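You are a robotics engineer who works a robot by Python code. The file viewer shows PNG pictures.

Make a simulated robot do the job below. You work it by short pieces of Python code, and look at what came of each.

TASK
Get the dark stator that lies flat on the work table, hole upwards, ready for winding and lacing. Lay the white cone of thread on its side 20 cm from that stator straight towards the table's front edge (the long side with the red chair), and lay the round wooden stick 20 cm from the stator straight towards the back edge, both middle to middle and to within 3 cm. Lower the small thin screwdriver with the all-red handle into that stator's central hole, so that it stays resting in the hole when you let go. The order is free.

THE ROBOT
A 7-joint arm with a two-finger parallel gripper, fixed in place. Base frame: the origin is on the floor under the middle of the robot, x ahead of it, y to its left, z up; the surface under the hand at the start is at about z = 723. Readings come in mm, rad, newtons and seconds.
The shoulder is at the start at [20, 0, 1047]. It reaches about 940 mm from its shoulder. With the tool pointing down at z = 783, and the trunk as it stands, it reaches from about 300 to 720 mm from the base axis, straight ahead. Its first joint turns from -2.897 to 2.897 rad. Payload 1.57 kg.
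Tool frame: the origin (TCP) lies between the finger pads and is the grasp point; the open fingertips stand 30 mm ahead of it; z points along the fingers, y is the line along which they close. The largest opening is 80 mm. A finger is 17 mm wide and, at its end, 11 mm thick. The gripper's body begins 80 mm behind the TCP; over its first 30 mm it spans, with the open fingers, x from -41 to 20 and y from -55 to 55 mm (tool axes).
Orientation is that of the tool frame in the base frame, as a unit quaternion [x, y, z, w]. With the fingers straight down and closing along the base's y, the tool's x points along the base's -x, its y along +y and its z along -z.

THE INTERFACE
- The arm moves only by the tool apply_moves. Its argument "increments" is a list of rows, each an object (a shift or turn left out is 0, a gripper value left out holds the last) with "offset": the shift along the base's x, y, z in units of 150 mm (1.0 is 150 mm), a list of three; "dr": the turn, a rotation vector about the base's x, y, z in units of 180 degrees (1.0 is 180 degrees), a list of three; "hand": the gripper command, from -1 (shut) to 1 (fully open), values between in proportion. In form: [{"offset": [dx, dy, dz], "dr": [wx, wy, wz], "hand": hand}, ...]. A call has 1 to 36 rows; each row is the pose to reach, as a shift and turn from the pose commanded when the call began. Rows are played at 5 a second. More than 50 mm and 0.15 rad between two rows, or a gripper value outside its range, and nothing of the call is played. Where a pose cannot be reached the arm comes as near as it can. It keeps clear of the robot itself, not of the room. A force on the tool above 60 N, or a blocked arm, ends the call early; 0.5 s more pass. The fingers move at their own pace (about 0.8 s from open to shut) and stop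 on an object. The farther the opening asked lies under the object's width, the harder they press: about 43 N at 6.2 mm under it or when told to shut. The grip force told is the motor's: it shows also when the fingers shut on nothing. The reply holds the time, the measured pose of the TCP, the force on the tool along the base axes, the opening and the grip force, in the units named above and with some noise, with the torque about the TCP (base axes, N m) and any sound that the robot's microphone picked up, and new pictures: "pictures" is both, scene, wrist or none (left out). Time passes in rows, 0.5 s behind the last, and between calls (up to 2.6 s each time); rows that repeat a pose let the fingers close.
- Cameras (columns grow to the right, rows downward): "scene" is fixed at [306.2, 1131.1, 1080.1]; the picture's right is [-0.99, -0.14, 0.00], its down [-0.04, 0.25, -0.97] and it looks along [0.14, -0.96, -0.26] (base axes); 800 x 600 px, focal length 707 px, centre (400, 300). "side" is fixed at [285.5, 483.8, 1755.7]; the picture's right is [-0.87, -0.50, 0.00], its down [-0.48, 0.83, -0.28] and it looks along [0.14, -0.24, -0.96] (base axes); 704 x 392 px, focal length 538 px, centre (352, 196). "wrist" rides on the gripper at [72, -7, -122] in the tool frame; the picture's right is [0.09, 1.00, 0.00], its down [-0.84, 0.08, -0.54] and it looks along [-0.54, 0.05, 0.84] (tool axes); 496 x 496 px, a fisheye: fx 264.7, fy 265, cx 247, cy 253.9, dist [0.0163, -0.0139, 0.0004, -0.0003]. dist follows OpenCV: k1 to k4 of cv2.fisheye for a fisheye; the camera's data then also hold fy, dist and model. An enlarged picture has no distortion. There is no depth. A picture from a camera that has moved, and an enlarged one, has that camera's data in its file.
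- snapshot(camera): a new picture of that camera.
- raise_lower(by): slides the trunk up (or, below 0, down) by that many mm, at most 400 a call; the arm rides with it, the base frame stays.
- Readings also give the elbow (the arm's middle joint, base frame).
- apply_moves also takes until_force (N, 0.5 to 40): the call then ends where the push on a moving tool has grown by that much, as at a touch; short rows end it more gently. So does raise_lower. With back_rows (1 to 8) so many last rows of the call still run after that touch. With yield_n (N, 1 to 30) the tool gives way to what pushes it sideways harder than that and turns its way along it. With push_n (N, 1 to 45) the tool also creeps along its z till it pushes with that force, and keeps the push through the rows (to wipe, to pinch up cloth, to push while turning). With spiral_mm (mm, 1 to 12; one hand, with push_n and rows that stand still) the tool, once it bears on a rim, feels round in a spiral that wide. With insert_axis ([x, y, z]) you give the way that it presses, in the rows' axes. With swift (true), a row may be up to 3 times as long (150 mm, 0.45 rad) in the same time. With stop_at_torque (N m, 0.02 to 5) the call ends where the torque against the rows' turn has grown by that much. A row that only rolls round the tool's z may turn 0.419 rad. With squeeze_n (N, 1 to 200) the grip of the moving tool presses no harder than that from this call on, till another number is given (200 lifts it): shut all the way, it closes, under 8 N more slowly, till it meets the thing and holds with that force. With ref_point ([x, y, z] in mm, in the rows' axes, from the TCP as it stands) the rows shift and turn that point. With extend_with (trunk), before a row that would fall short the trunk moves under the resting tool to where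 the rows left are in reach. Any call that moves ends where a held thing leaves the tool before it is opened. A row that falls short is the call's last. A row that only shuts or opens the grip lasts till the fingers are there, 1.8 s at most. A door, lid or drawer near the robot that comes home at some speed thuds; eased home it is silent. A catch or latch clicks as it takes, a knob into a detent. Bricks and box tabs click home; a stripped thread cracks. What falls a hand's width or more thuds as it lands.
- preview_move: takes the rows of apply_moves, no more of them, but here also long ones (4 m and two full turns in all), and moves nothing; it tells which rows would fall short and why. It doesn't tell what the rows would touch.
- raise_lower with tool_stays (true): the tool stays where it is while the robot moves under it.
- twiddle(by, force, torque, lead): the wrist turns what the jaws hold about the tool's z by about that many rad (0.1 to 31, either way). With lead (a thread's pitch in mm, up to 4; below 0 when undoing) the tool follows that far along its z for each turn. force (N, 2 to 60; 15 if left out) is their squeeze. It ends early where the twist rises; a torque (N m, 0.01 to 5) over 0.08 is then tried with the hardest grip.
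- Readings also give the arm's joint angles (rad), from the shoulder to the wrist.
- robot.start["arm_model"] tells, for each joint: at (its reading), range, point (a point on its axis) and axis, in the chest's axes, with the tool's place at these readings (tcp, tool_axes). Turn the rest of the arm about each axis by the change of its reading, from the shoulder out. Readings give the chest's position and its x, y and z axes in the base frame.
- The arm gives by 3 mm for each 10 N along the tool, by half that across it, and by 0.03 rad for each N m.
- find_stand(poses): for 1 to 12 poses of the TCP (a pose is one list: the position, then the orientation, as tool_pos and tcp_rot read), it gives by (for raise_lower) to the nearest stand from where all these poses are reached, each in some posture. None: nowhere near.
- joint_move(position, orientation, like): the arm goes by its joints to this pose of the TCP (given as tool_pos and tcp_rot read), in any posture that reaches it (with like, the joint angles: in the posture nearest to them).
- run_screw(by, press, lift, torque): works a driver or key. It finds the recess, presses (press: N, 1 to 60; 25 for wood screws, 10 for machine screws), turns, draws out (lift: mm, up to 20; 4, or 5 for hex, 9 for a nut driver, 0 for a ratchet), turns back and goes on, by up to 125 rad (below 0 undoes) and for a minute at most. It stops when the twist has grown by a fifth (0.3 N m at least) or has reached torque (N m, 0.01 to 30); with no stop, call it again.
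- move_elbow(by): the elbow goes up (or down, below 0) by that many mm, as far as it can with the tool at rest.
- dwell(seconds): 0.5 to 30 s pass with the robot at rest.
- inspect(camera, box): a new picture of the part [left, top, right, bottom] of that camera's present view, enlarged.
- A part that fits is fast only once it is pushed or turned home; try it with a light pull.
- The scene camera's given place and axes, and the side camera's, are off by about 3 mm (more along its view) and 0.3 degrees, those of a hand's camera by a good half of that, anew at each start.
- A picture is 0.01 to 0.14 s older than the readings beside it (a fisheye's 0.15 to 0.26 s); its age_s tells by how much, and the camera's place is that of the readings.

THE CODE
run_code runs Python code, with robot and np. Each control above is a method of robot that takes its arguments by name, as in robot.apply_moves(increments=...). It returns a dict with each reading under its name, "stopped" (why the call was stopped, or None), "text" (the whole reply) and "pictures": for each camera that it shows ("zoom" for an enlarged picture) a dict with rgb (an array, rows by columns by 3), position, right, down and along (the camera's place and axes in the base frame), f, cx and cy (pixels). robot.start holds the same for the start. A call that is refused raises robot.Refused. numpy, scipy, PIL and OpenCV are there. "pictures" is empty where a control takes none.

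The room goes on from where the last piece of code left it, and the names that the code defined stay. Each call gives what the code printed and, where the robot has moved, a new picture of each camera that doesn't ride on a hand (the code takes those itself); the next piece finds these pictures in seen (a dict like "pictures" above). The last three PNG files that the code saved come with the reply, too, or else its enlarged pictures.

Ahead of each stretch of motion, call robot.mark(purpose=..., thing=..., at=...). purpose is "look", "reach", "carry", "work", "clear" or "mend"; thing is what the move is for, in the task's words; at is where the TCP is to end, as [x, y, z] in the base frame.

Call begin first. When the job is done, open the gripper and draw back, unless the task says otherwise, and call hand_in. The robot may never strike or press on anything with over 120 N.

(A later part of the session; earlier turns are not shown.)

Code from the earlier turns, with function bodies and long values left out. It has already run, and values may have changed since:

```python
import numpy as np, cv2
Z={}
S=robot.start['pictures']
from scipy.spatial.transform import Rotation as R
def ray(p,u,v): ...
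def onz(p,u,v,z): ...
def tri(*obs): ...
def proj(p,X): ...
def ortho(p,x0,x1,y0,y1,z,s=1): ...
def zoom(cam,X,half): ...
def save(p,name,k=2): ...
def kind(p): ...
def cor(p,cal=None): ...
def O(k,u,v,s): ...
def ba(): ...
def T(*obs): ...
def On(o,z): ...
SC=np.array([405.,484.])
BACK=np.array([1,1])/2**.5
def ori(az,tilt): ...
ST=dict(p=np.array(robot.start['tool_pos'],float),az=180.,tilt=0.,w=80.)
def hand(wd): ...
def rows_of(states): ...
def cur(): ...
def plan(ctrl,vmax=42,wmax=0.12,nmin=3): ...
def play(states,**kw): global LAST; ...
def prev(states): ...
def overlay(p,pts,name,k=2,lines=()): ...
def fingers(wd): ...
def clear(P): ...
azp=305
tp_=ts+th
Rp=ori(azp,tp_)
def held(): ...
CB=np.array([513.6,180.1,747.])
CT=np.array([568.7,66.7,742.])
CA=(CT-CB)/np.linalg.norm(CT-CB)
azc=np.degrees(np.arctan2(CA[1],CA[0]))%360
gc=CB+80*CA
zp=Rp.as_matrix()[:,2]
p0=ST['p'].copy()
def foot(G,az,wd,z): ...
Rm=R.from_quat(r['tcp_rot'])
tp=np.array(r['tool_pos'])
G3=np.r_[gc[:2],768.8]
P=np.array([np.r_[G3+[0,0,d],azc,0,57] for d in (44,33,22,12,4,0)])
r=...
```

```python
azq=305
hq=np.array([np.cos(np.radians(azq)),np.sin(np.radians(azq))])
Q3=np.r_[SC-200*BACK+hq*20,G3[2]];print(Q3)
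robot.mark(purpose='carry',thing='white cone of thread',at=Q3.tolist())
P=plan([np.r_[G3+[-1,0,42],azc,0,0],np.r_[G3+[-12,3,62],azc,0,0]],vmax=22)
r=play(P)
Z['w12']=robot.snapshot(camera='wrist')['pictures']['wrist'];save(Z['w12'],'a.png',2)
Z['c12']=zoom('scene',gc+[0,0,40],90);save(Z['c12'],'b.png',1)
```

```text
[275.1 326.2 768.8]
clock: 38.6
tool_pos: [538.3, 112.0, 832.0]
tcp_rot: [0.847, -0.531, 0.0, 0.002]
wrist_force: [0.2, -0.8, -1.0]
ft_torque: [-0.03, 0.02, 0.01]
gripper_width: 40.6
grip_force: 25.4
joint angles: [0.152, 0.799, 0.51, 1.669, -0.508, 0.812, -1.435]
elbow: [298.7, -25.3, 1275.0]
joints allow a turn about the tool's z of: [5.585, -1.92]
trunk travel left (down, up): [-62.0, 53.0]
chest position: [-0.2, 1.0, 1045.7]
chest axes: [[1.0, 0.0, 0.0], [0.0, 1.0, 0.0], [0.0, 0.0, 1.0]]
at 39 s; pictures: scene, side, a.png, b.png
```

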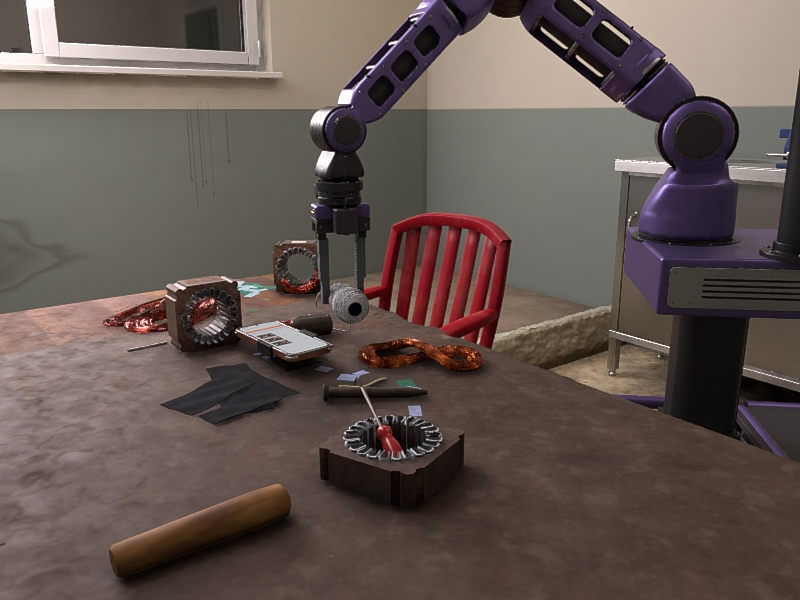

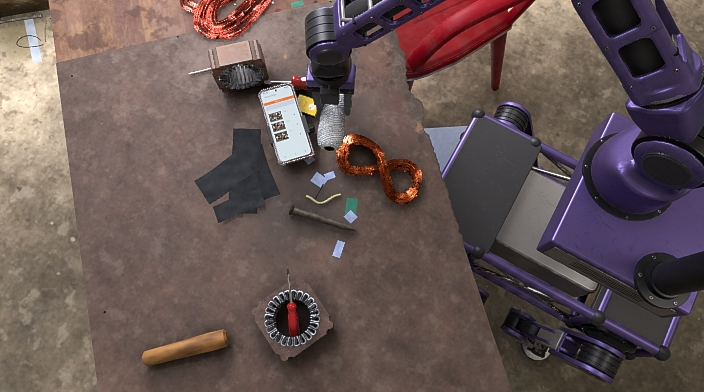

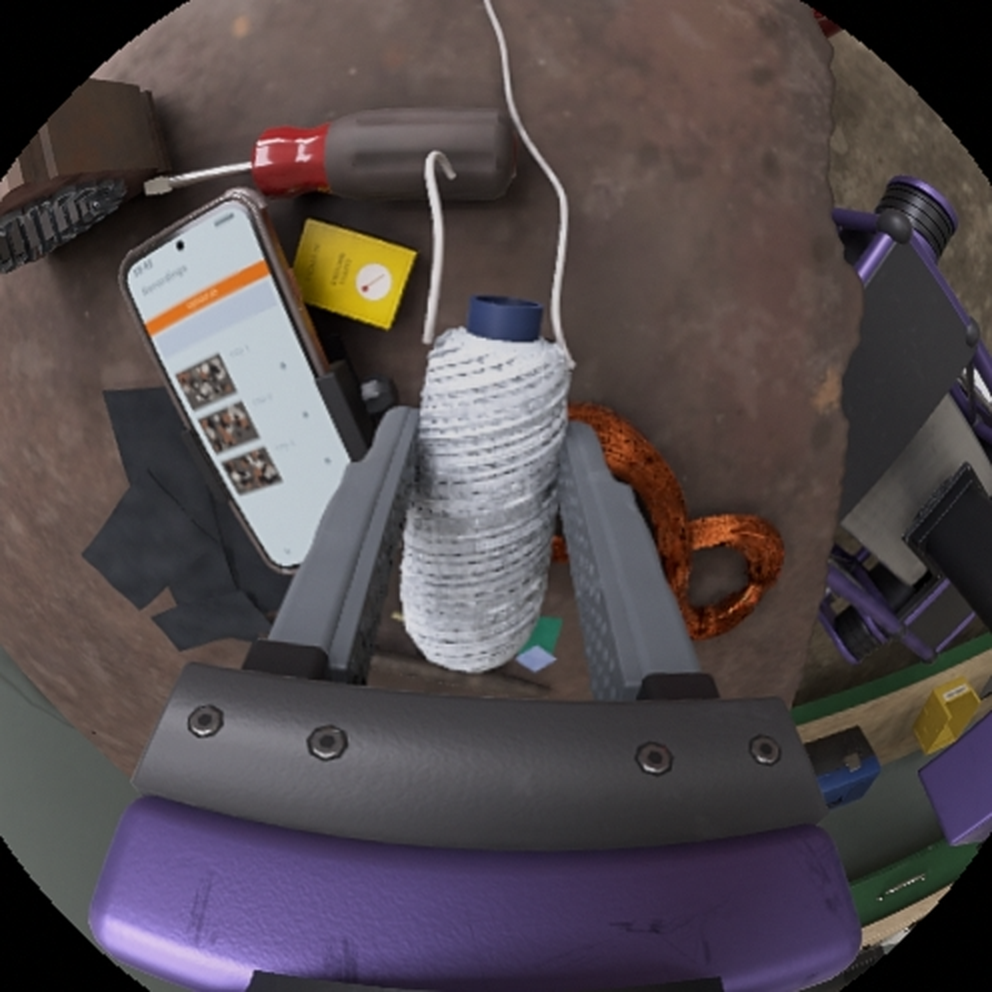

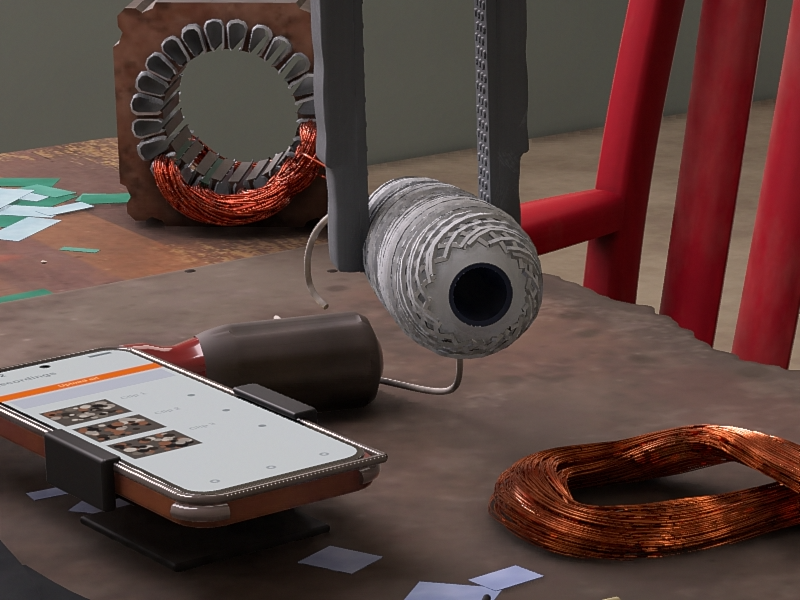

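```python
P=plan([np.r_[505,115,985,azc+1,0,0],np.r_[385,190,1010,azc+5,0,0],np.r_[Q3+[22,-28,75],azq,0,0],np.r_[Q3+[0,0,16],azq,0,0]],vmax=32)
print(P);prev(P)
r=play(P)
Z['w13']=robot.snapshot(camera='wrist')['pictures']['wrist'];save(Z['w13'],'a.png',2)
Z['c13']=zoom('scene',Q3+[30,0,-10],120);save(Z['c13'],'b.png',1.5)
```

```text
[[534.8 111.4 839.1 296.    0.    0. ]
 [530.6 112.2 857.7 296.1   0.    0. ]
 [522.9 114.  886.4 296.4   0.    0. ]
 [512.9 117.3 916.4 296.7   0.    0. ]
 [500.3 122.4 945.1 297.1   0.    0. ]
 [483.7 130.3 971.1 297.6   0.    0. ]
 [462.  142.2 990.8 298.3   0.    0. ]
 [436.  158.3 998.8 299.2   0.    0. ]
 [410.3 176.6 996.4 300.1   0.    0. ]
 [387.5 195.5 985.  301.    0.    0. ]
 [368.2 213.8 967.5 301.8   0.    0. ]
 [352.2 230.9 946.  302.5   0.    0. ]
 [338.6 247.1 922.3 303.1   0.    0. ]
 [325.8 262.8 897.7 303.6   0.    0. ]
 [313.4 278.2 872.7 304.1   0.    0. ]
 [301.4 293.1 847.3 304.5   0.    0. ]
 [289.8 307.6 821.4 304.8   0.    0. ]
 [281.6 317.9 801.8 305.    0.    0. ]
 [276.8 324.  789.5 305.    0.    0. ]
 [275.1 326.2 784.8 305.    0.    0. ]]
every row is in reach
clock: 43.9
tool_pos: [278.6, 327.2, 781.7]
tcp_rot: [0.886, -0.464, 0.002, 0.0]
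wrist_force: [-0.2, -0.2, -0.5]
ft_torque: [-0.05, 0.0, -0.04]
gripper_width: 40.6
grip_force: 25.7
joint angles: [-0.499, 0.702, 0.476, 2.093, -0.672, 0.503, -0.693]
elbow: [239.8, 141.6, 1300.7]
joints allow a turn about the tool's z of: [5.236, -2.793]
trunk travel left (down, up): [-62.0, 53.0]
chest position: [-0.1, 1.1, 1045.7]
chest axes: [[1.0, 0.0, -0.0001], [0.0, 1.0, -0.0001], [0.0001, 0.0001, 1.0]]
at 44 s; pictures: scene, side, a.png, b.png
```

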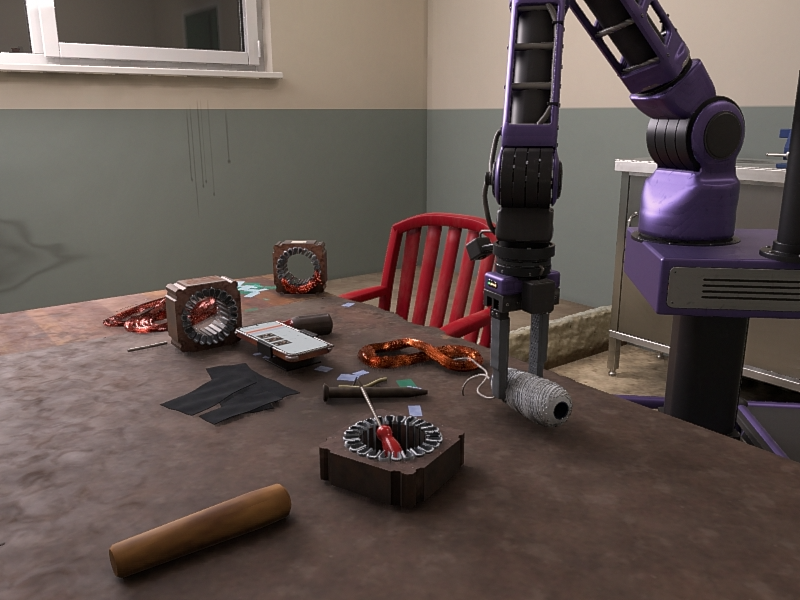

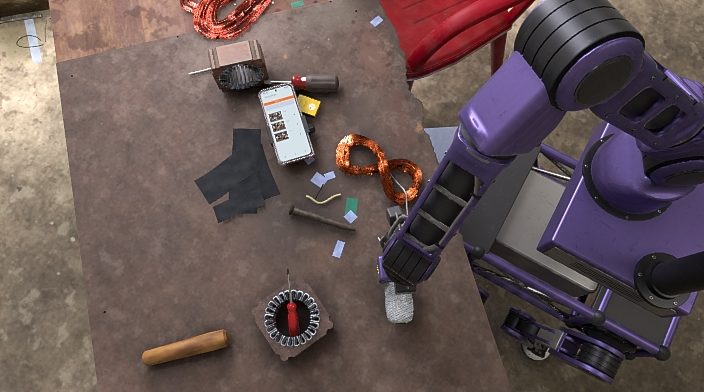

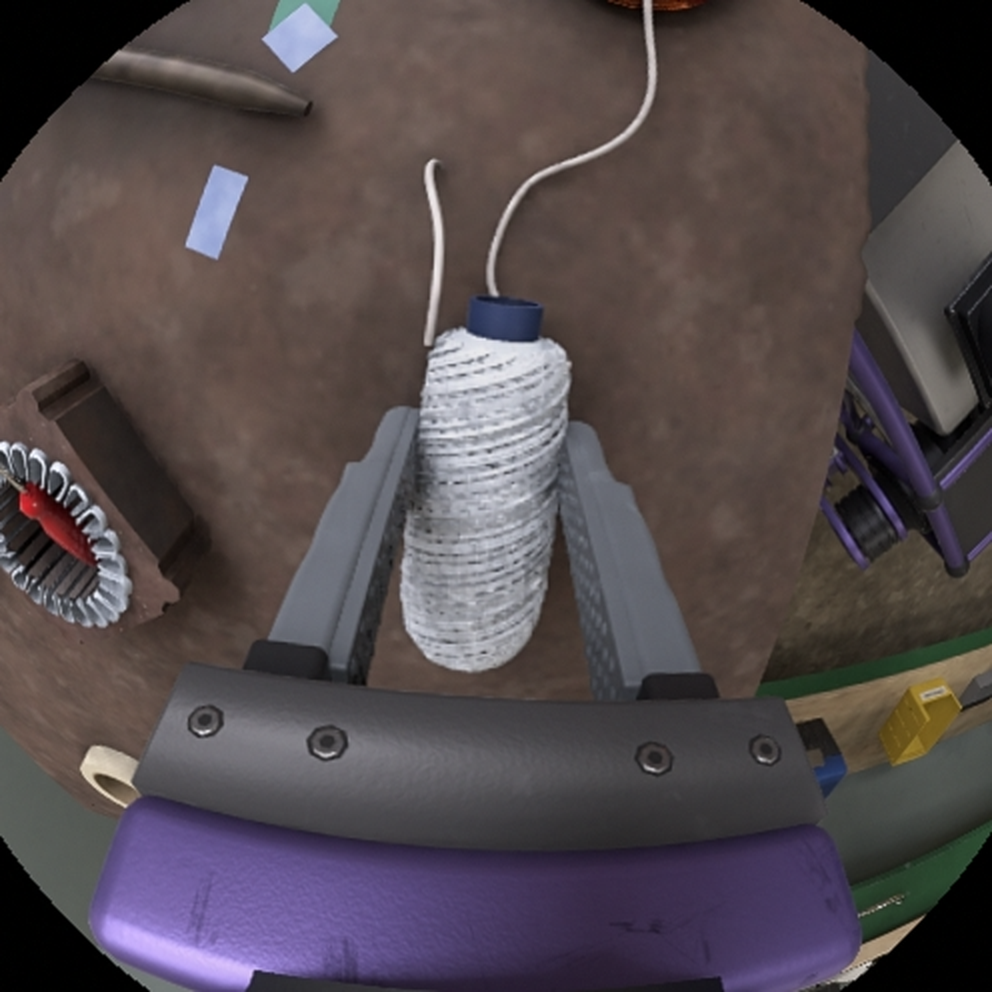

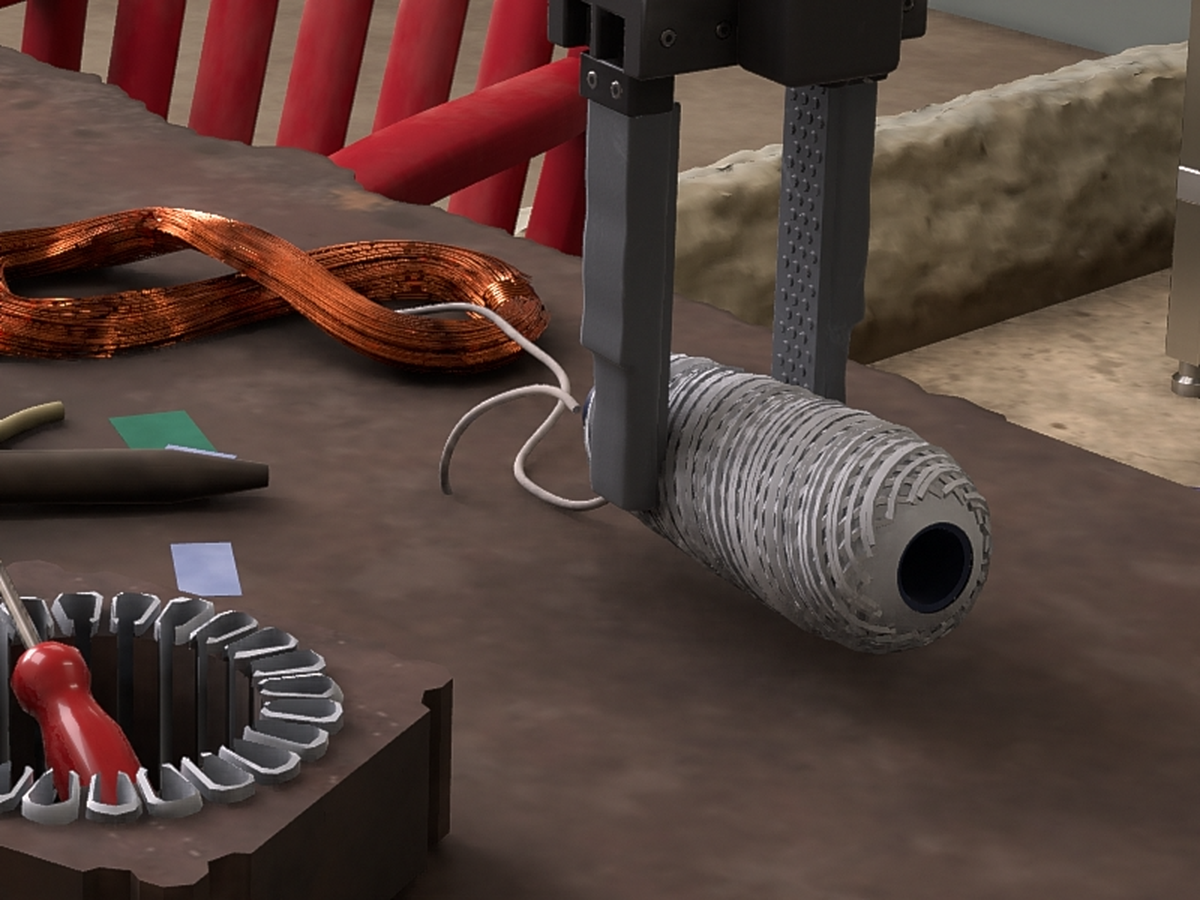

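```python
Q3c=Q3+[-3,0.5,0]
P=np.array([np.r_[Q3+(Q3c-Q3)*min(1,(16-d)/10)+[0,0,d],azq,0,0] for d in (12,8.5,6,4,2.5,1,0,-1,-2,-3)])
r=play(P,until_force=2.5)
Z['w14']=robot.snapshot(camera='wrist')['pictures']['wrist'];save(Z['w14'],'a.png',1.5)
Z['c14']=zoom('scene',Q3+[0,0,-20],80);save(Z['c14'],'b.png',1.2)
```

```text
clock: 46.3
tool_pos: [274.2, 326.1, 768.5]
tcp_rot: [0.886, -0.464, 0.001, 0.0]
wrist_force: [0.4, 0.9, -0.2]
ft_torque: [0.01, -0.01, 0.0]
gripper_width: 40.6
grip_force: 26.0
joint angles: [-0.531, 0.728, 0.445, 2.098, -0.698, 0.466, -0.663]
elbow: [239.7, 147.6, 1294.7]
joints allow a turn about the tool's z of: [5.236, -2.793]
trunk travel left (down, up): [-61.0, 54.0]
chest position: [-0.2, 1.0, 1045.7]
chest axes: [[1.0, 0.0, 0.0], [0.0, 1.0, 0.0], [0.0, 0.0, 1.0]]
stopped in row 8: the force on the tool changed by as much as was asked; the commanded pose now lies on the row's line, as far along as the tool got
at 46 s; pictures: scene, side, a.png, b.png
```

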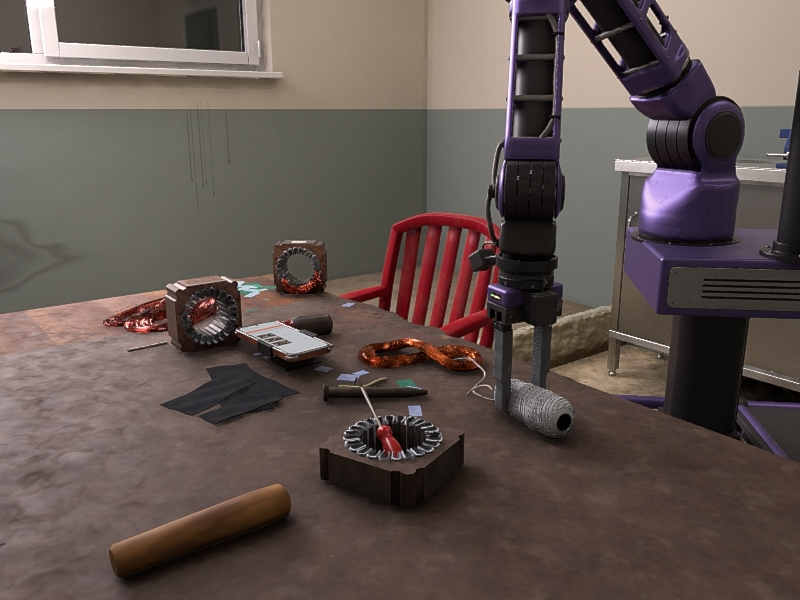

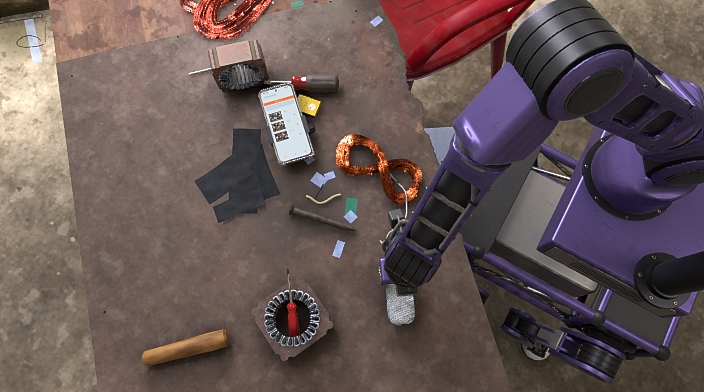

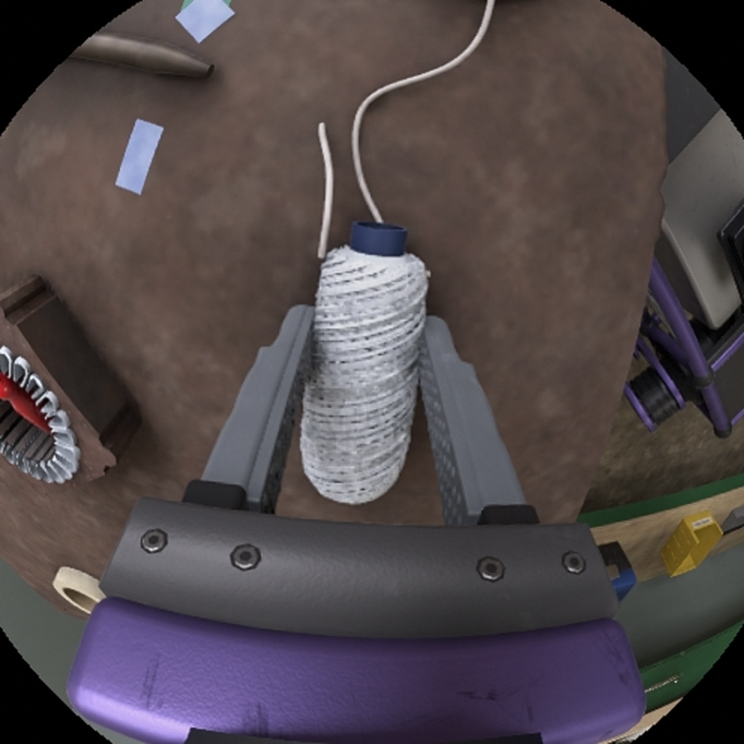

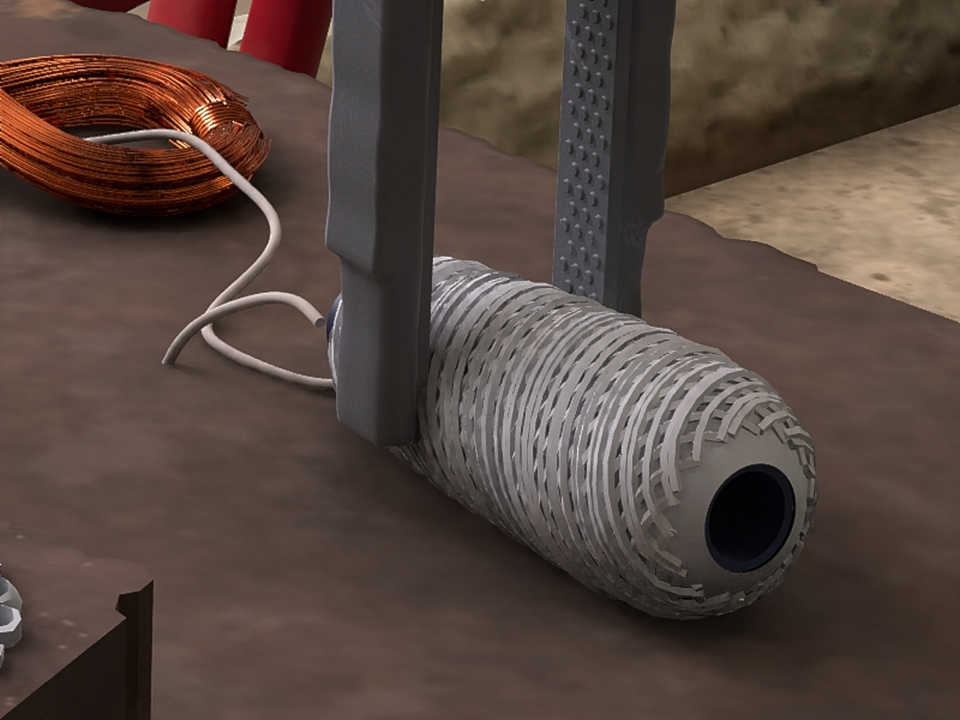

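```python
ST['p']=np.r_[Q3c[:2],768.7]
robot.mark(purpose='clear',thing='white cone of thread',at=[300,290,930])
r=play(np.array([np.r_[ST['p'],azq,0,wd] for wd in (49,62)]))
Z['w15']=robot.snapshot(camera='wrist')['pictures']['wrist'];save(Z['w15'],'a.png',1.5)
```

```text
clock: 47.3
tool_pos: [274.1, 326.2, 768.4]
tcp_rot: [0.886, -0.464, 0.001, 0.0]
wrist_force: [1.3, 0.4, -0.2]
mean force: [-0.44, 0.06, -0.02]
ft_torque: [0.02, 0.02, 0.0]
gripper_width: 61.3
grip_force: 0.1
joint angles: [-0.531, 0.728, 0.445, 2.098, -0.698, 0.466, -0.663]
elbow: [239.7, 147.6, 1294.7]
joints allow a turn about the tool's z of: [5.236, -2.793]
trunk travel left (down, up): [-61.0, 54.0]
chest position: [-0.2, 1.0, 1045.7]
chest axes: [[1.0, 0.0, 0.0], [0.0, 1.0, 0.0], [0.0, 0.0, 1.0]]
at 47 s; pictures: scene, side, a.png
```

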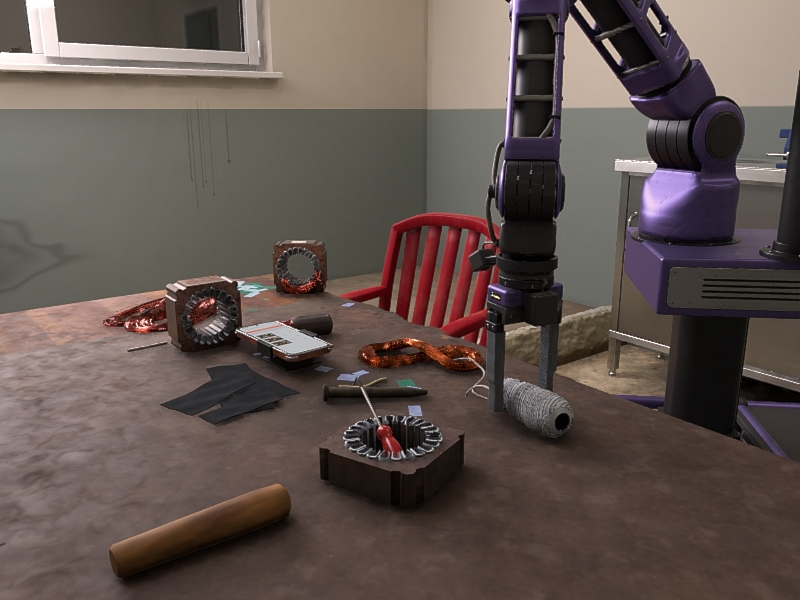

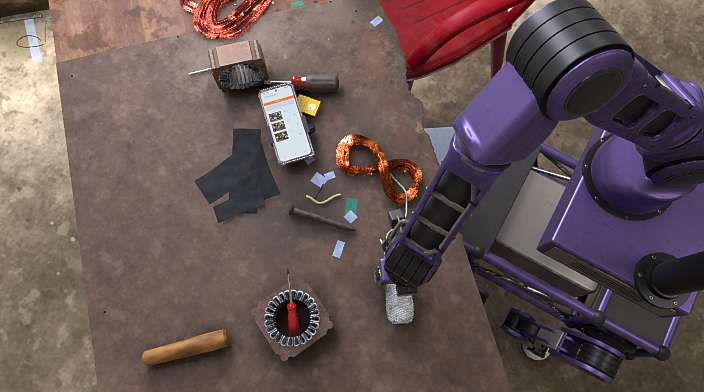

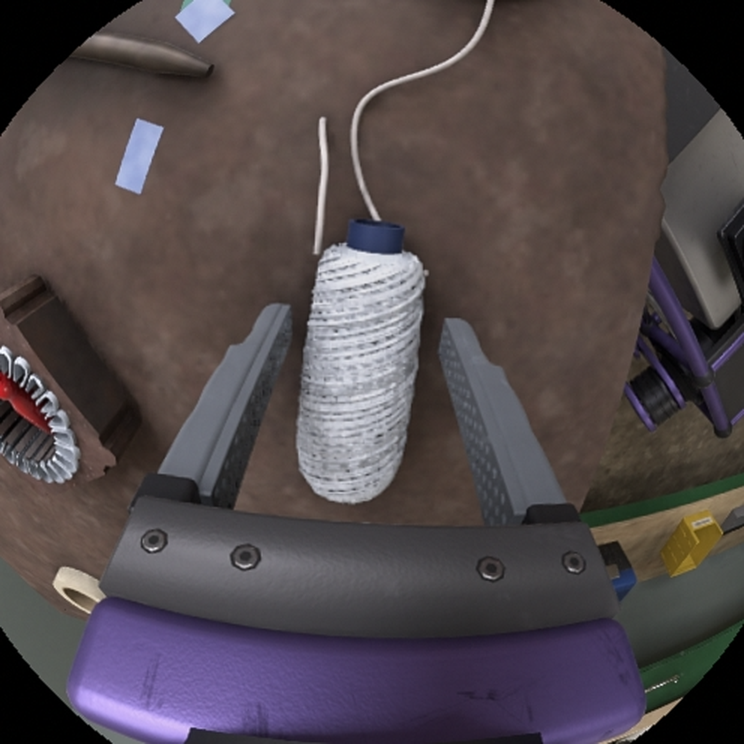

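```python
END=np.array([325,265,935.])
robot.mark(purpose='clear',thing='white cone of thread',at=END.tolist())
P=plan([np.r_[ST['p']+[0,0,125],azq,0,80],np.r_[END,azq,0,80]],vmax=36)
r=play(P)
Z['sF']=robot.inspect(camera='side',box=[125,215,440,390])['pictures']['zoom']
overlay(Z['sF'],[np.r_[SC-200*BACK,746],np.r_[SC+200*BACK,737],np.r_[SC,764]],'a.png',2)
Z['cF']=robot.inspect(camera='scene',box=[300,330,600,555])['pictures']['zoom']
overlay(Z['cF'],[np.r_[SC-200*BACK,746]],'b.png',1.5)
now=robot.snapshot(camera='scene')['pictures']['scene']
d=np.abs(now['rgb'].astype(int)-S['scene']['rgb'].astype(int)).sum(2).clip(0,255).astype(np.uint8)
save(d,'c.png',1.2)
```

```text
clock: 49.6
tool_pos: [326.7, 263.4, 934.6]
tcp_rot: [0.886, -0.463, 0.0, -0.002]
wrist_force: [0.4, -0.5, -0.1]
ft_torque: [0.02, 0.01, 0.03]
gripper_width: 79.6
grip_force: 0.1
joint angles: [-0.056, 0.354, 0.757, 2.093, -0.335, 0.812, -1.162]
elbow: [168.6, 33.4, 1376.4]
joints allow a turn about the tool's z of: [4.538, -2.443]
trunk travel left (down, up): [-61.0, 54.0]
chest position: [-0.2, 1.0, 1045.7]
chest axes: [[1.0, 0.0, 0.0], [0.0, 1.0, -0.0001], [0.0, 0.0001, 1.0]]
at 50 s; pictures: scene, side, a.png, b.png, c.png
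```

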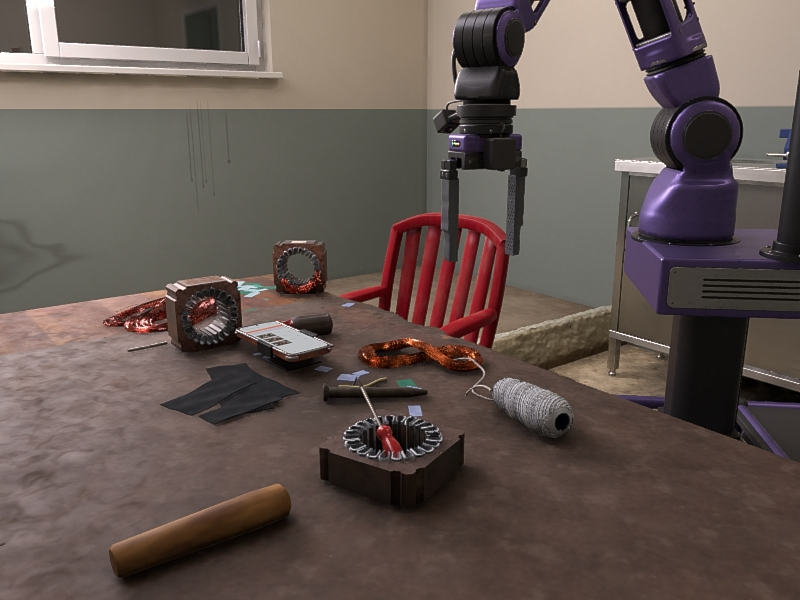

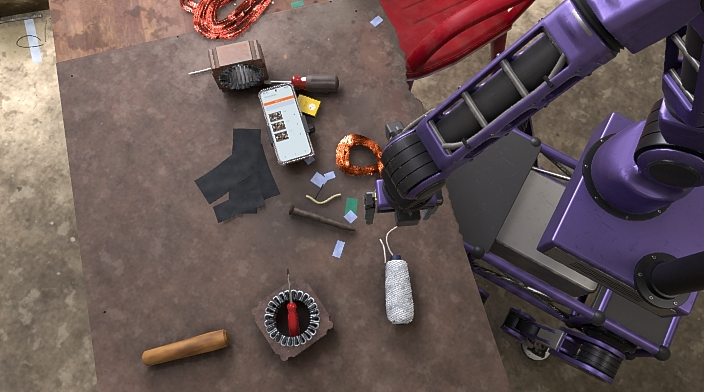

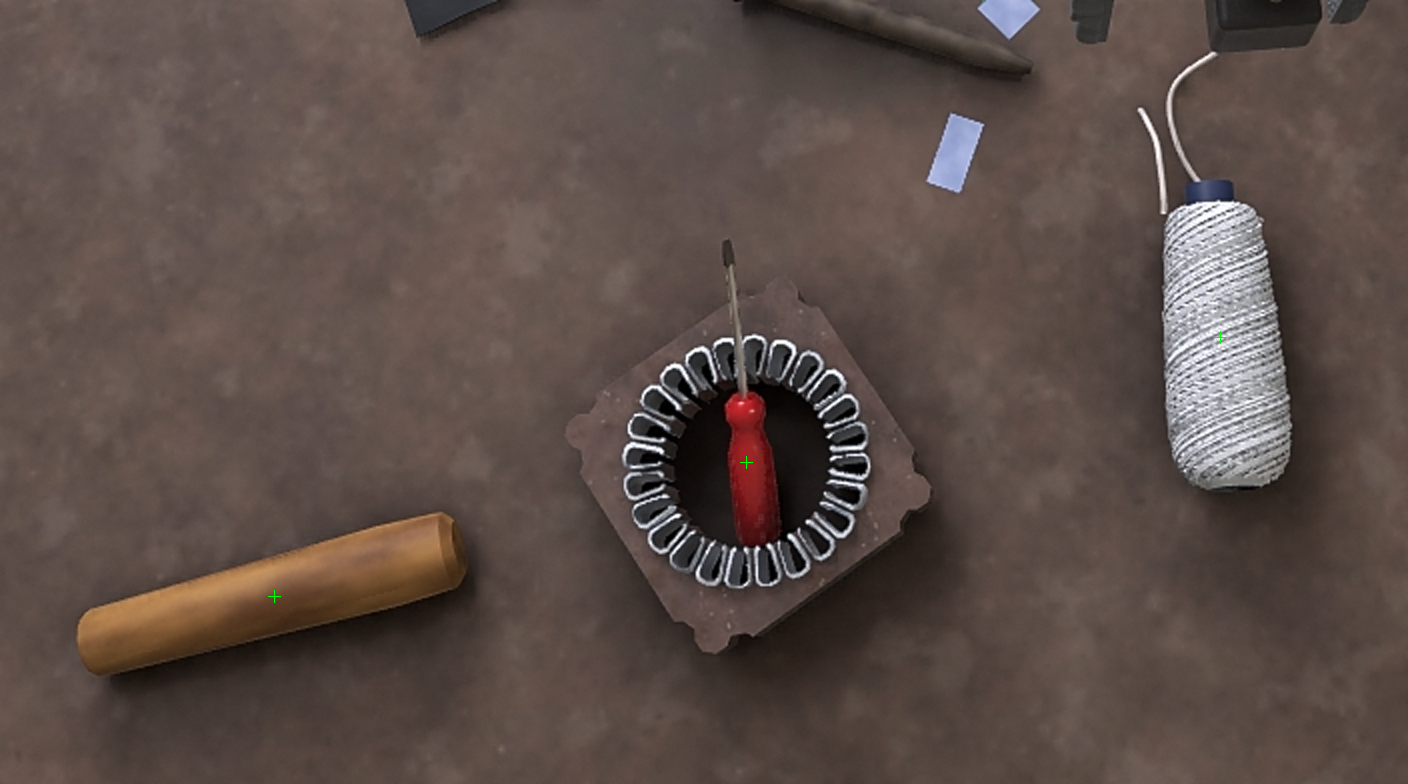

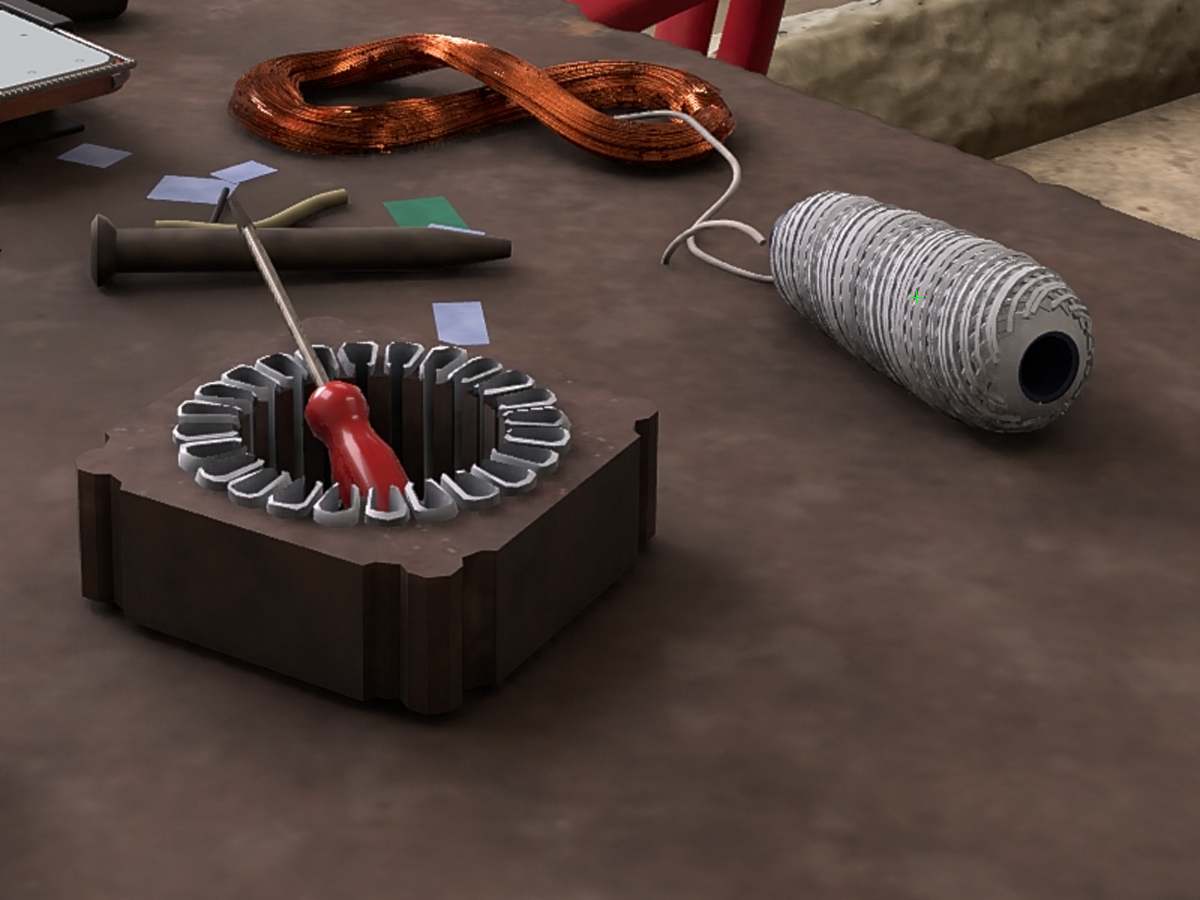

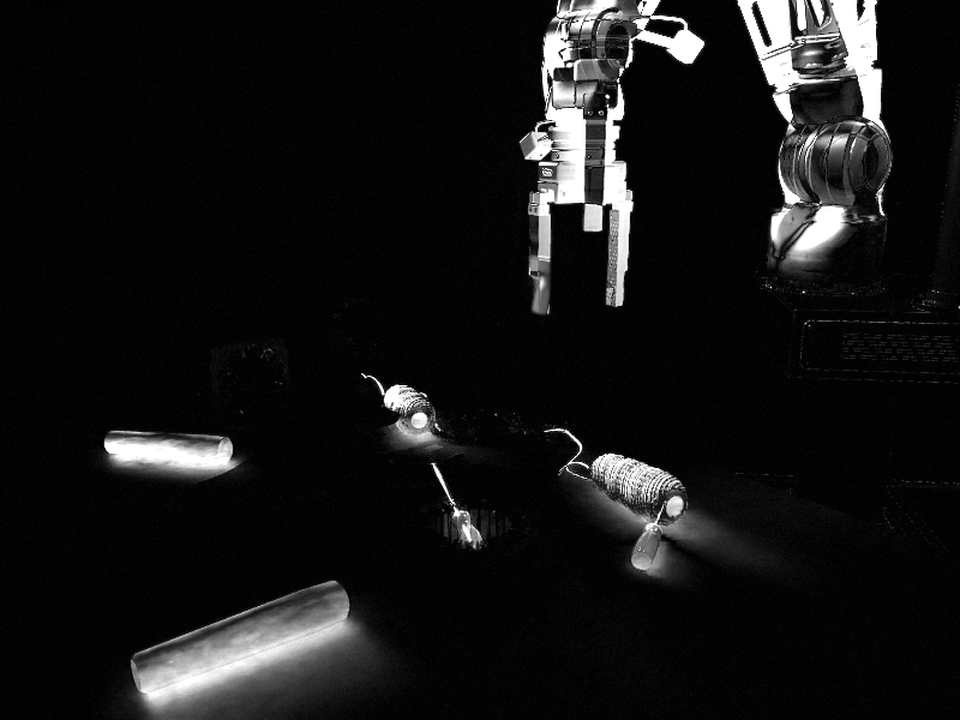

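```python
sc_=On(O('sF',746,461,2),764)[:2]
cb_=T(O('sF',1232,487,2),O('cF',1048,367,1.5))[0];ct_=On(O('sF',1210,184,2),743)
s1=On(O('sF',459,549,2),737);s2=On(O('sF',86,642,2),736)
for nm,m in (('cone',(cb_+ct_)/2),('stick',(s1+s2)/2)):
    d=m[:2]-sc_;print(nm,'towards back',round(d@BACK,1),'sideways',round(d@np.array([-BACK[1],BACK[0]]),1))
print(sc_)
```

```text
cone towards back -201.2 sideways -1.4
stick towards back 200.2 sideways 0.1
[405.3 483.9]
at 50 s; pictures: none, as the robot has not moved
```

Request:
hand_in()

```text
Handed in.
```

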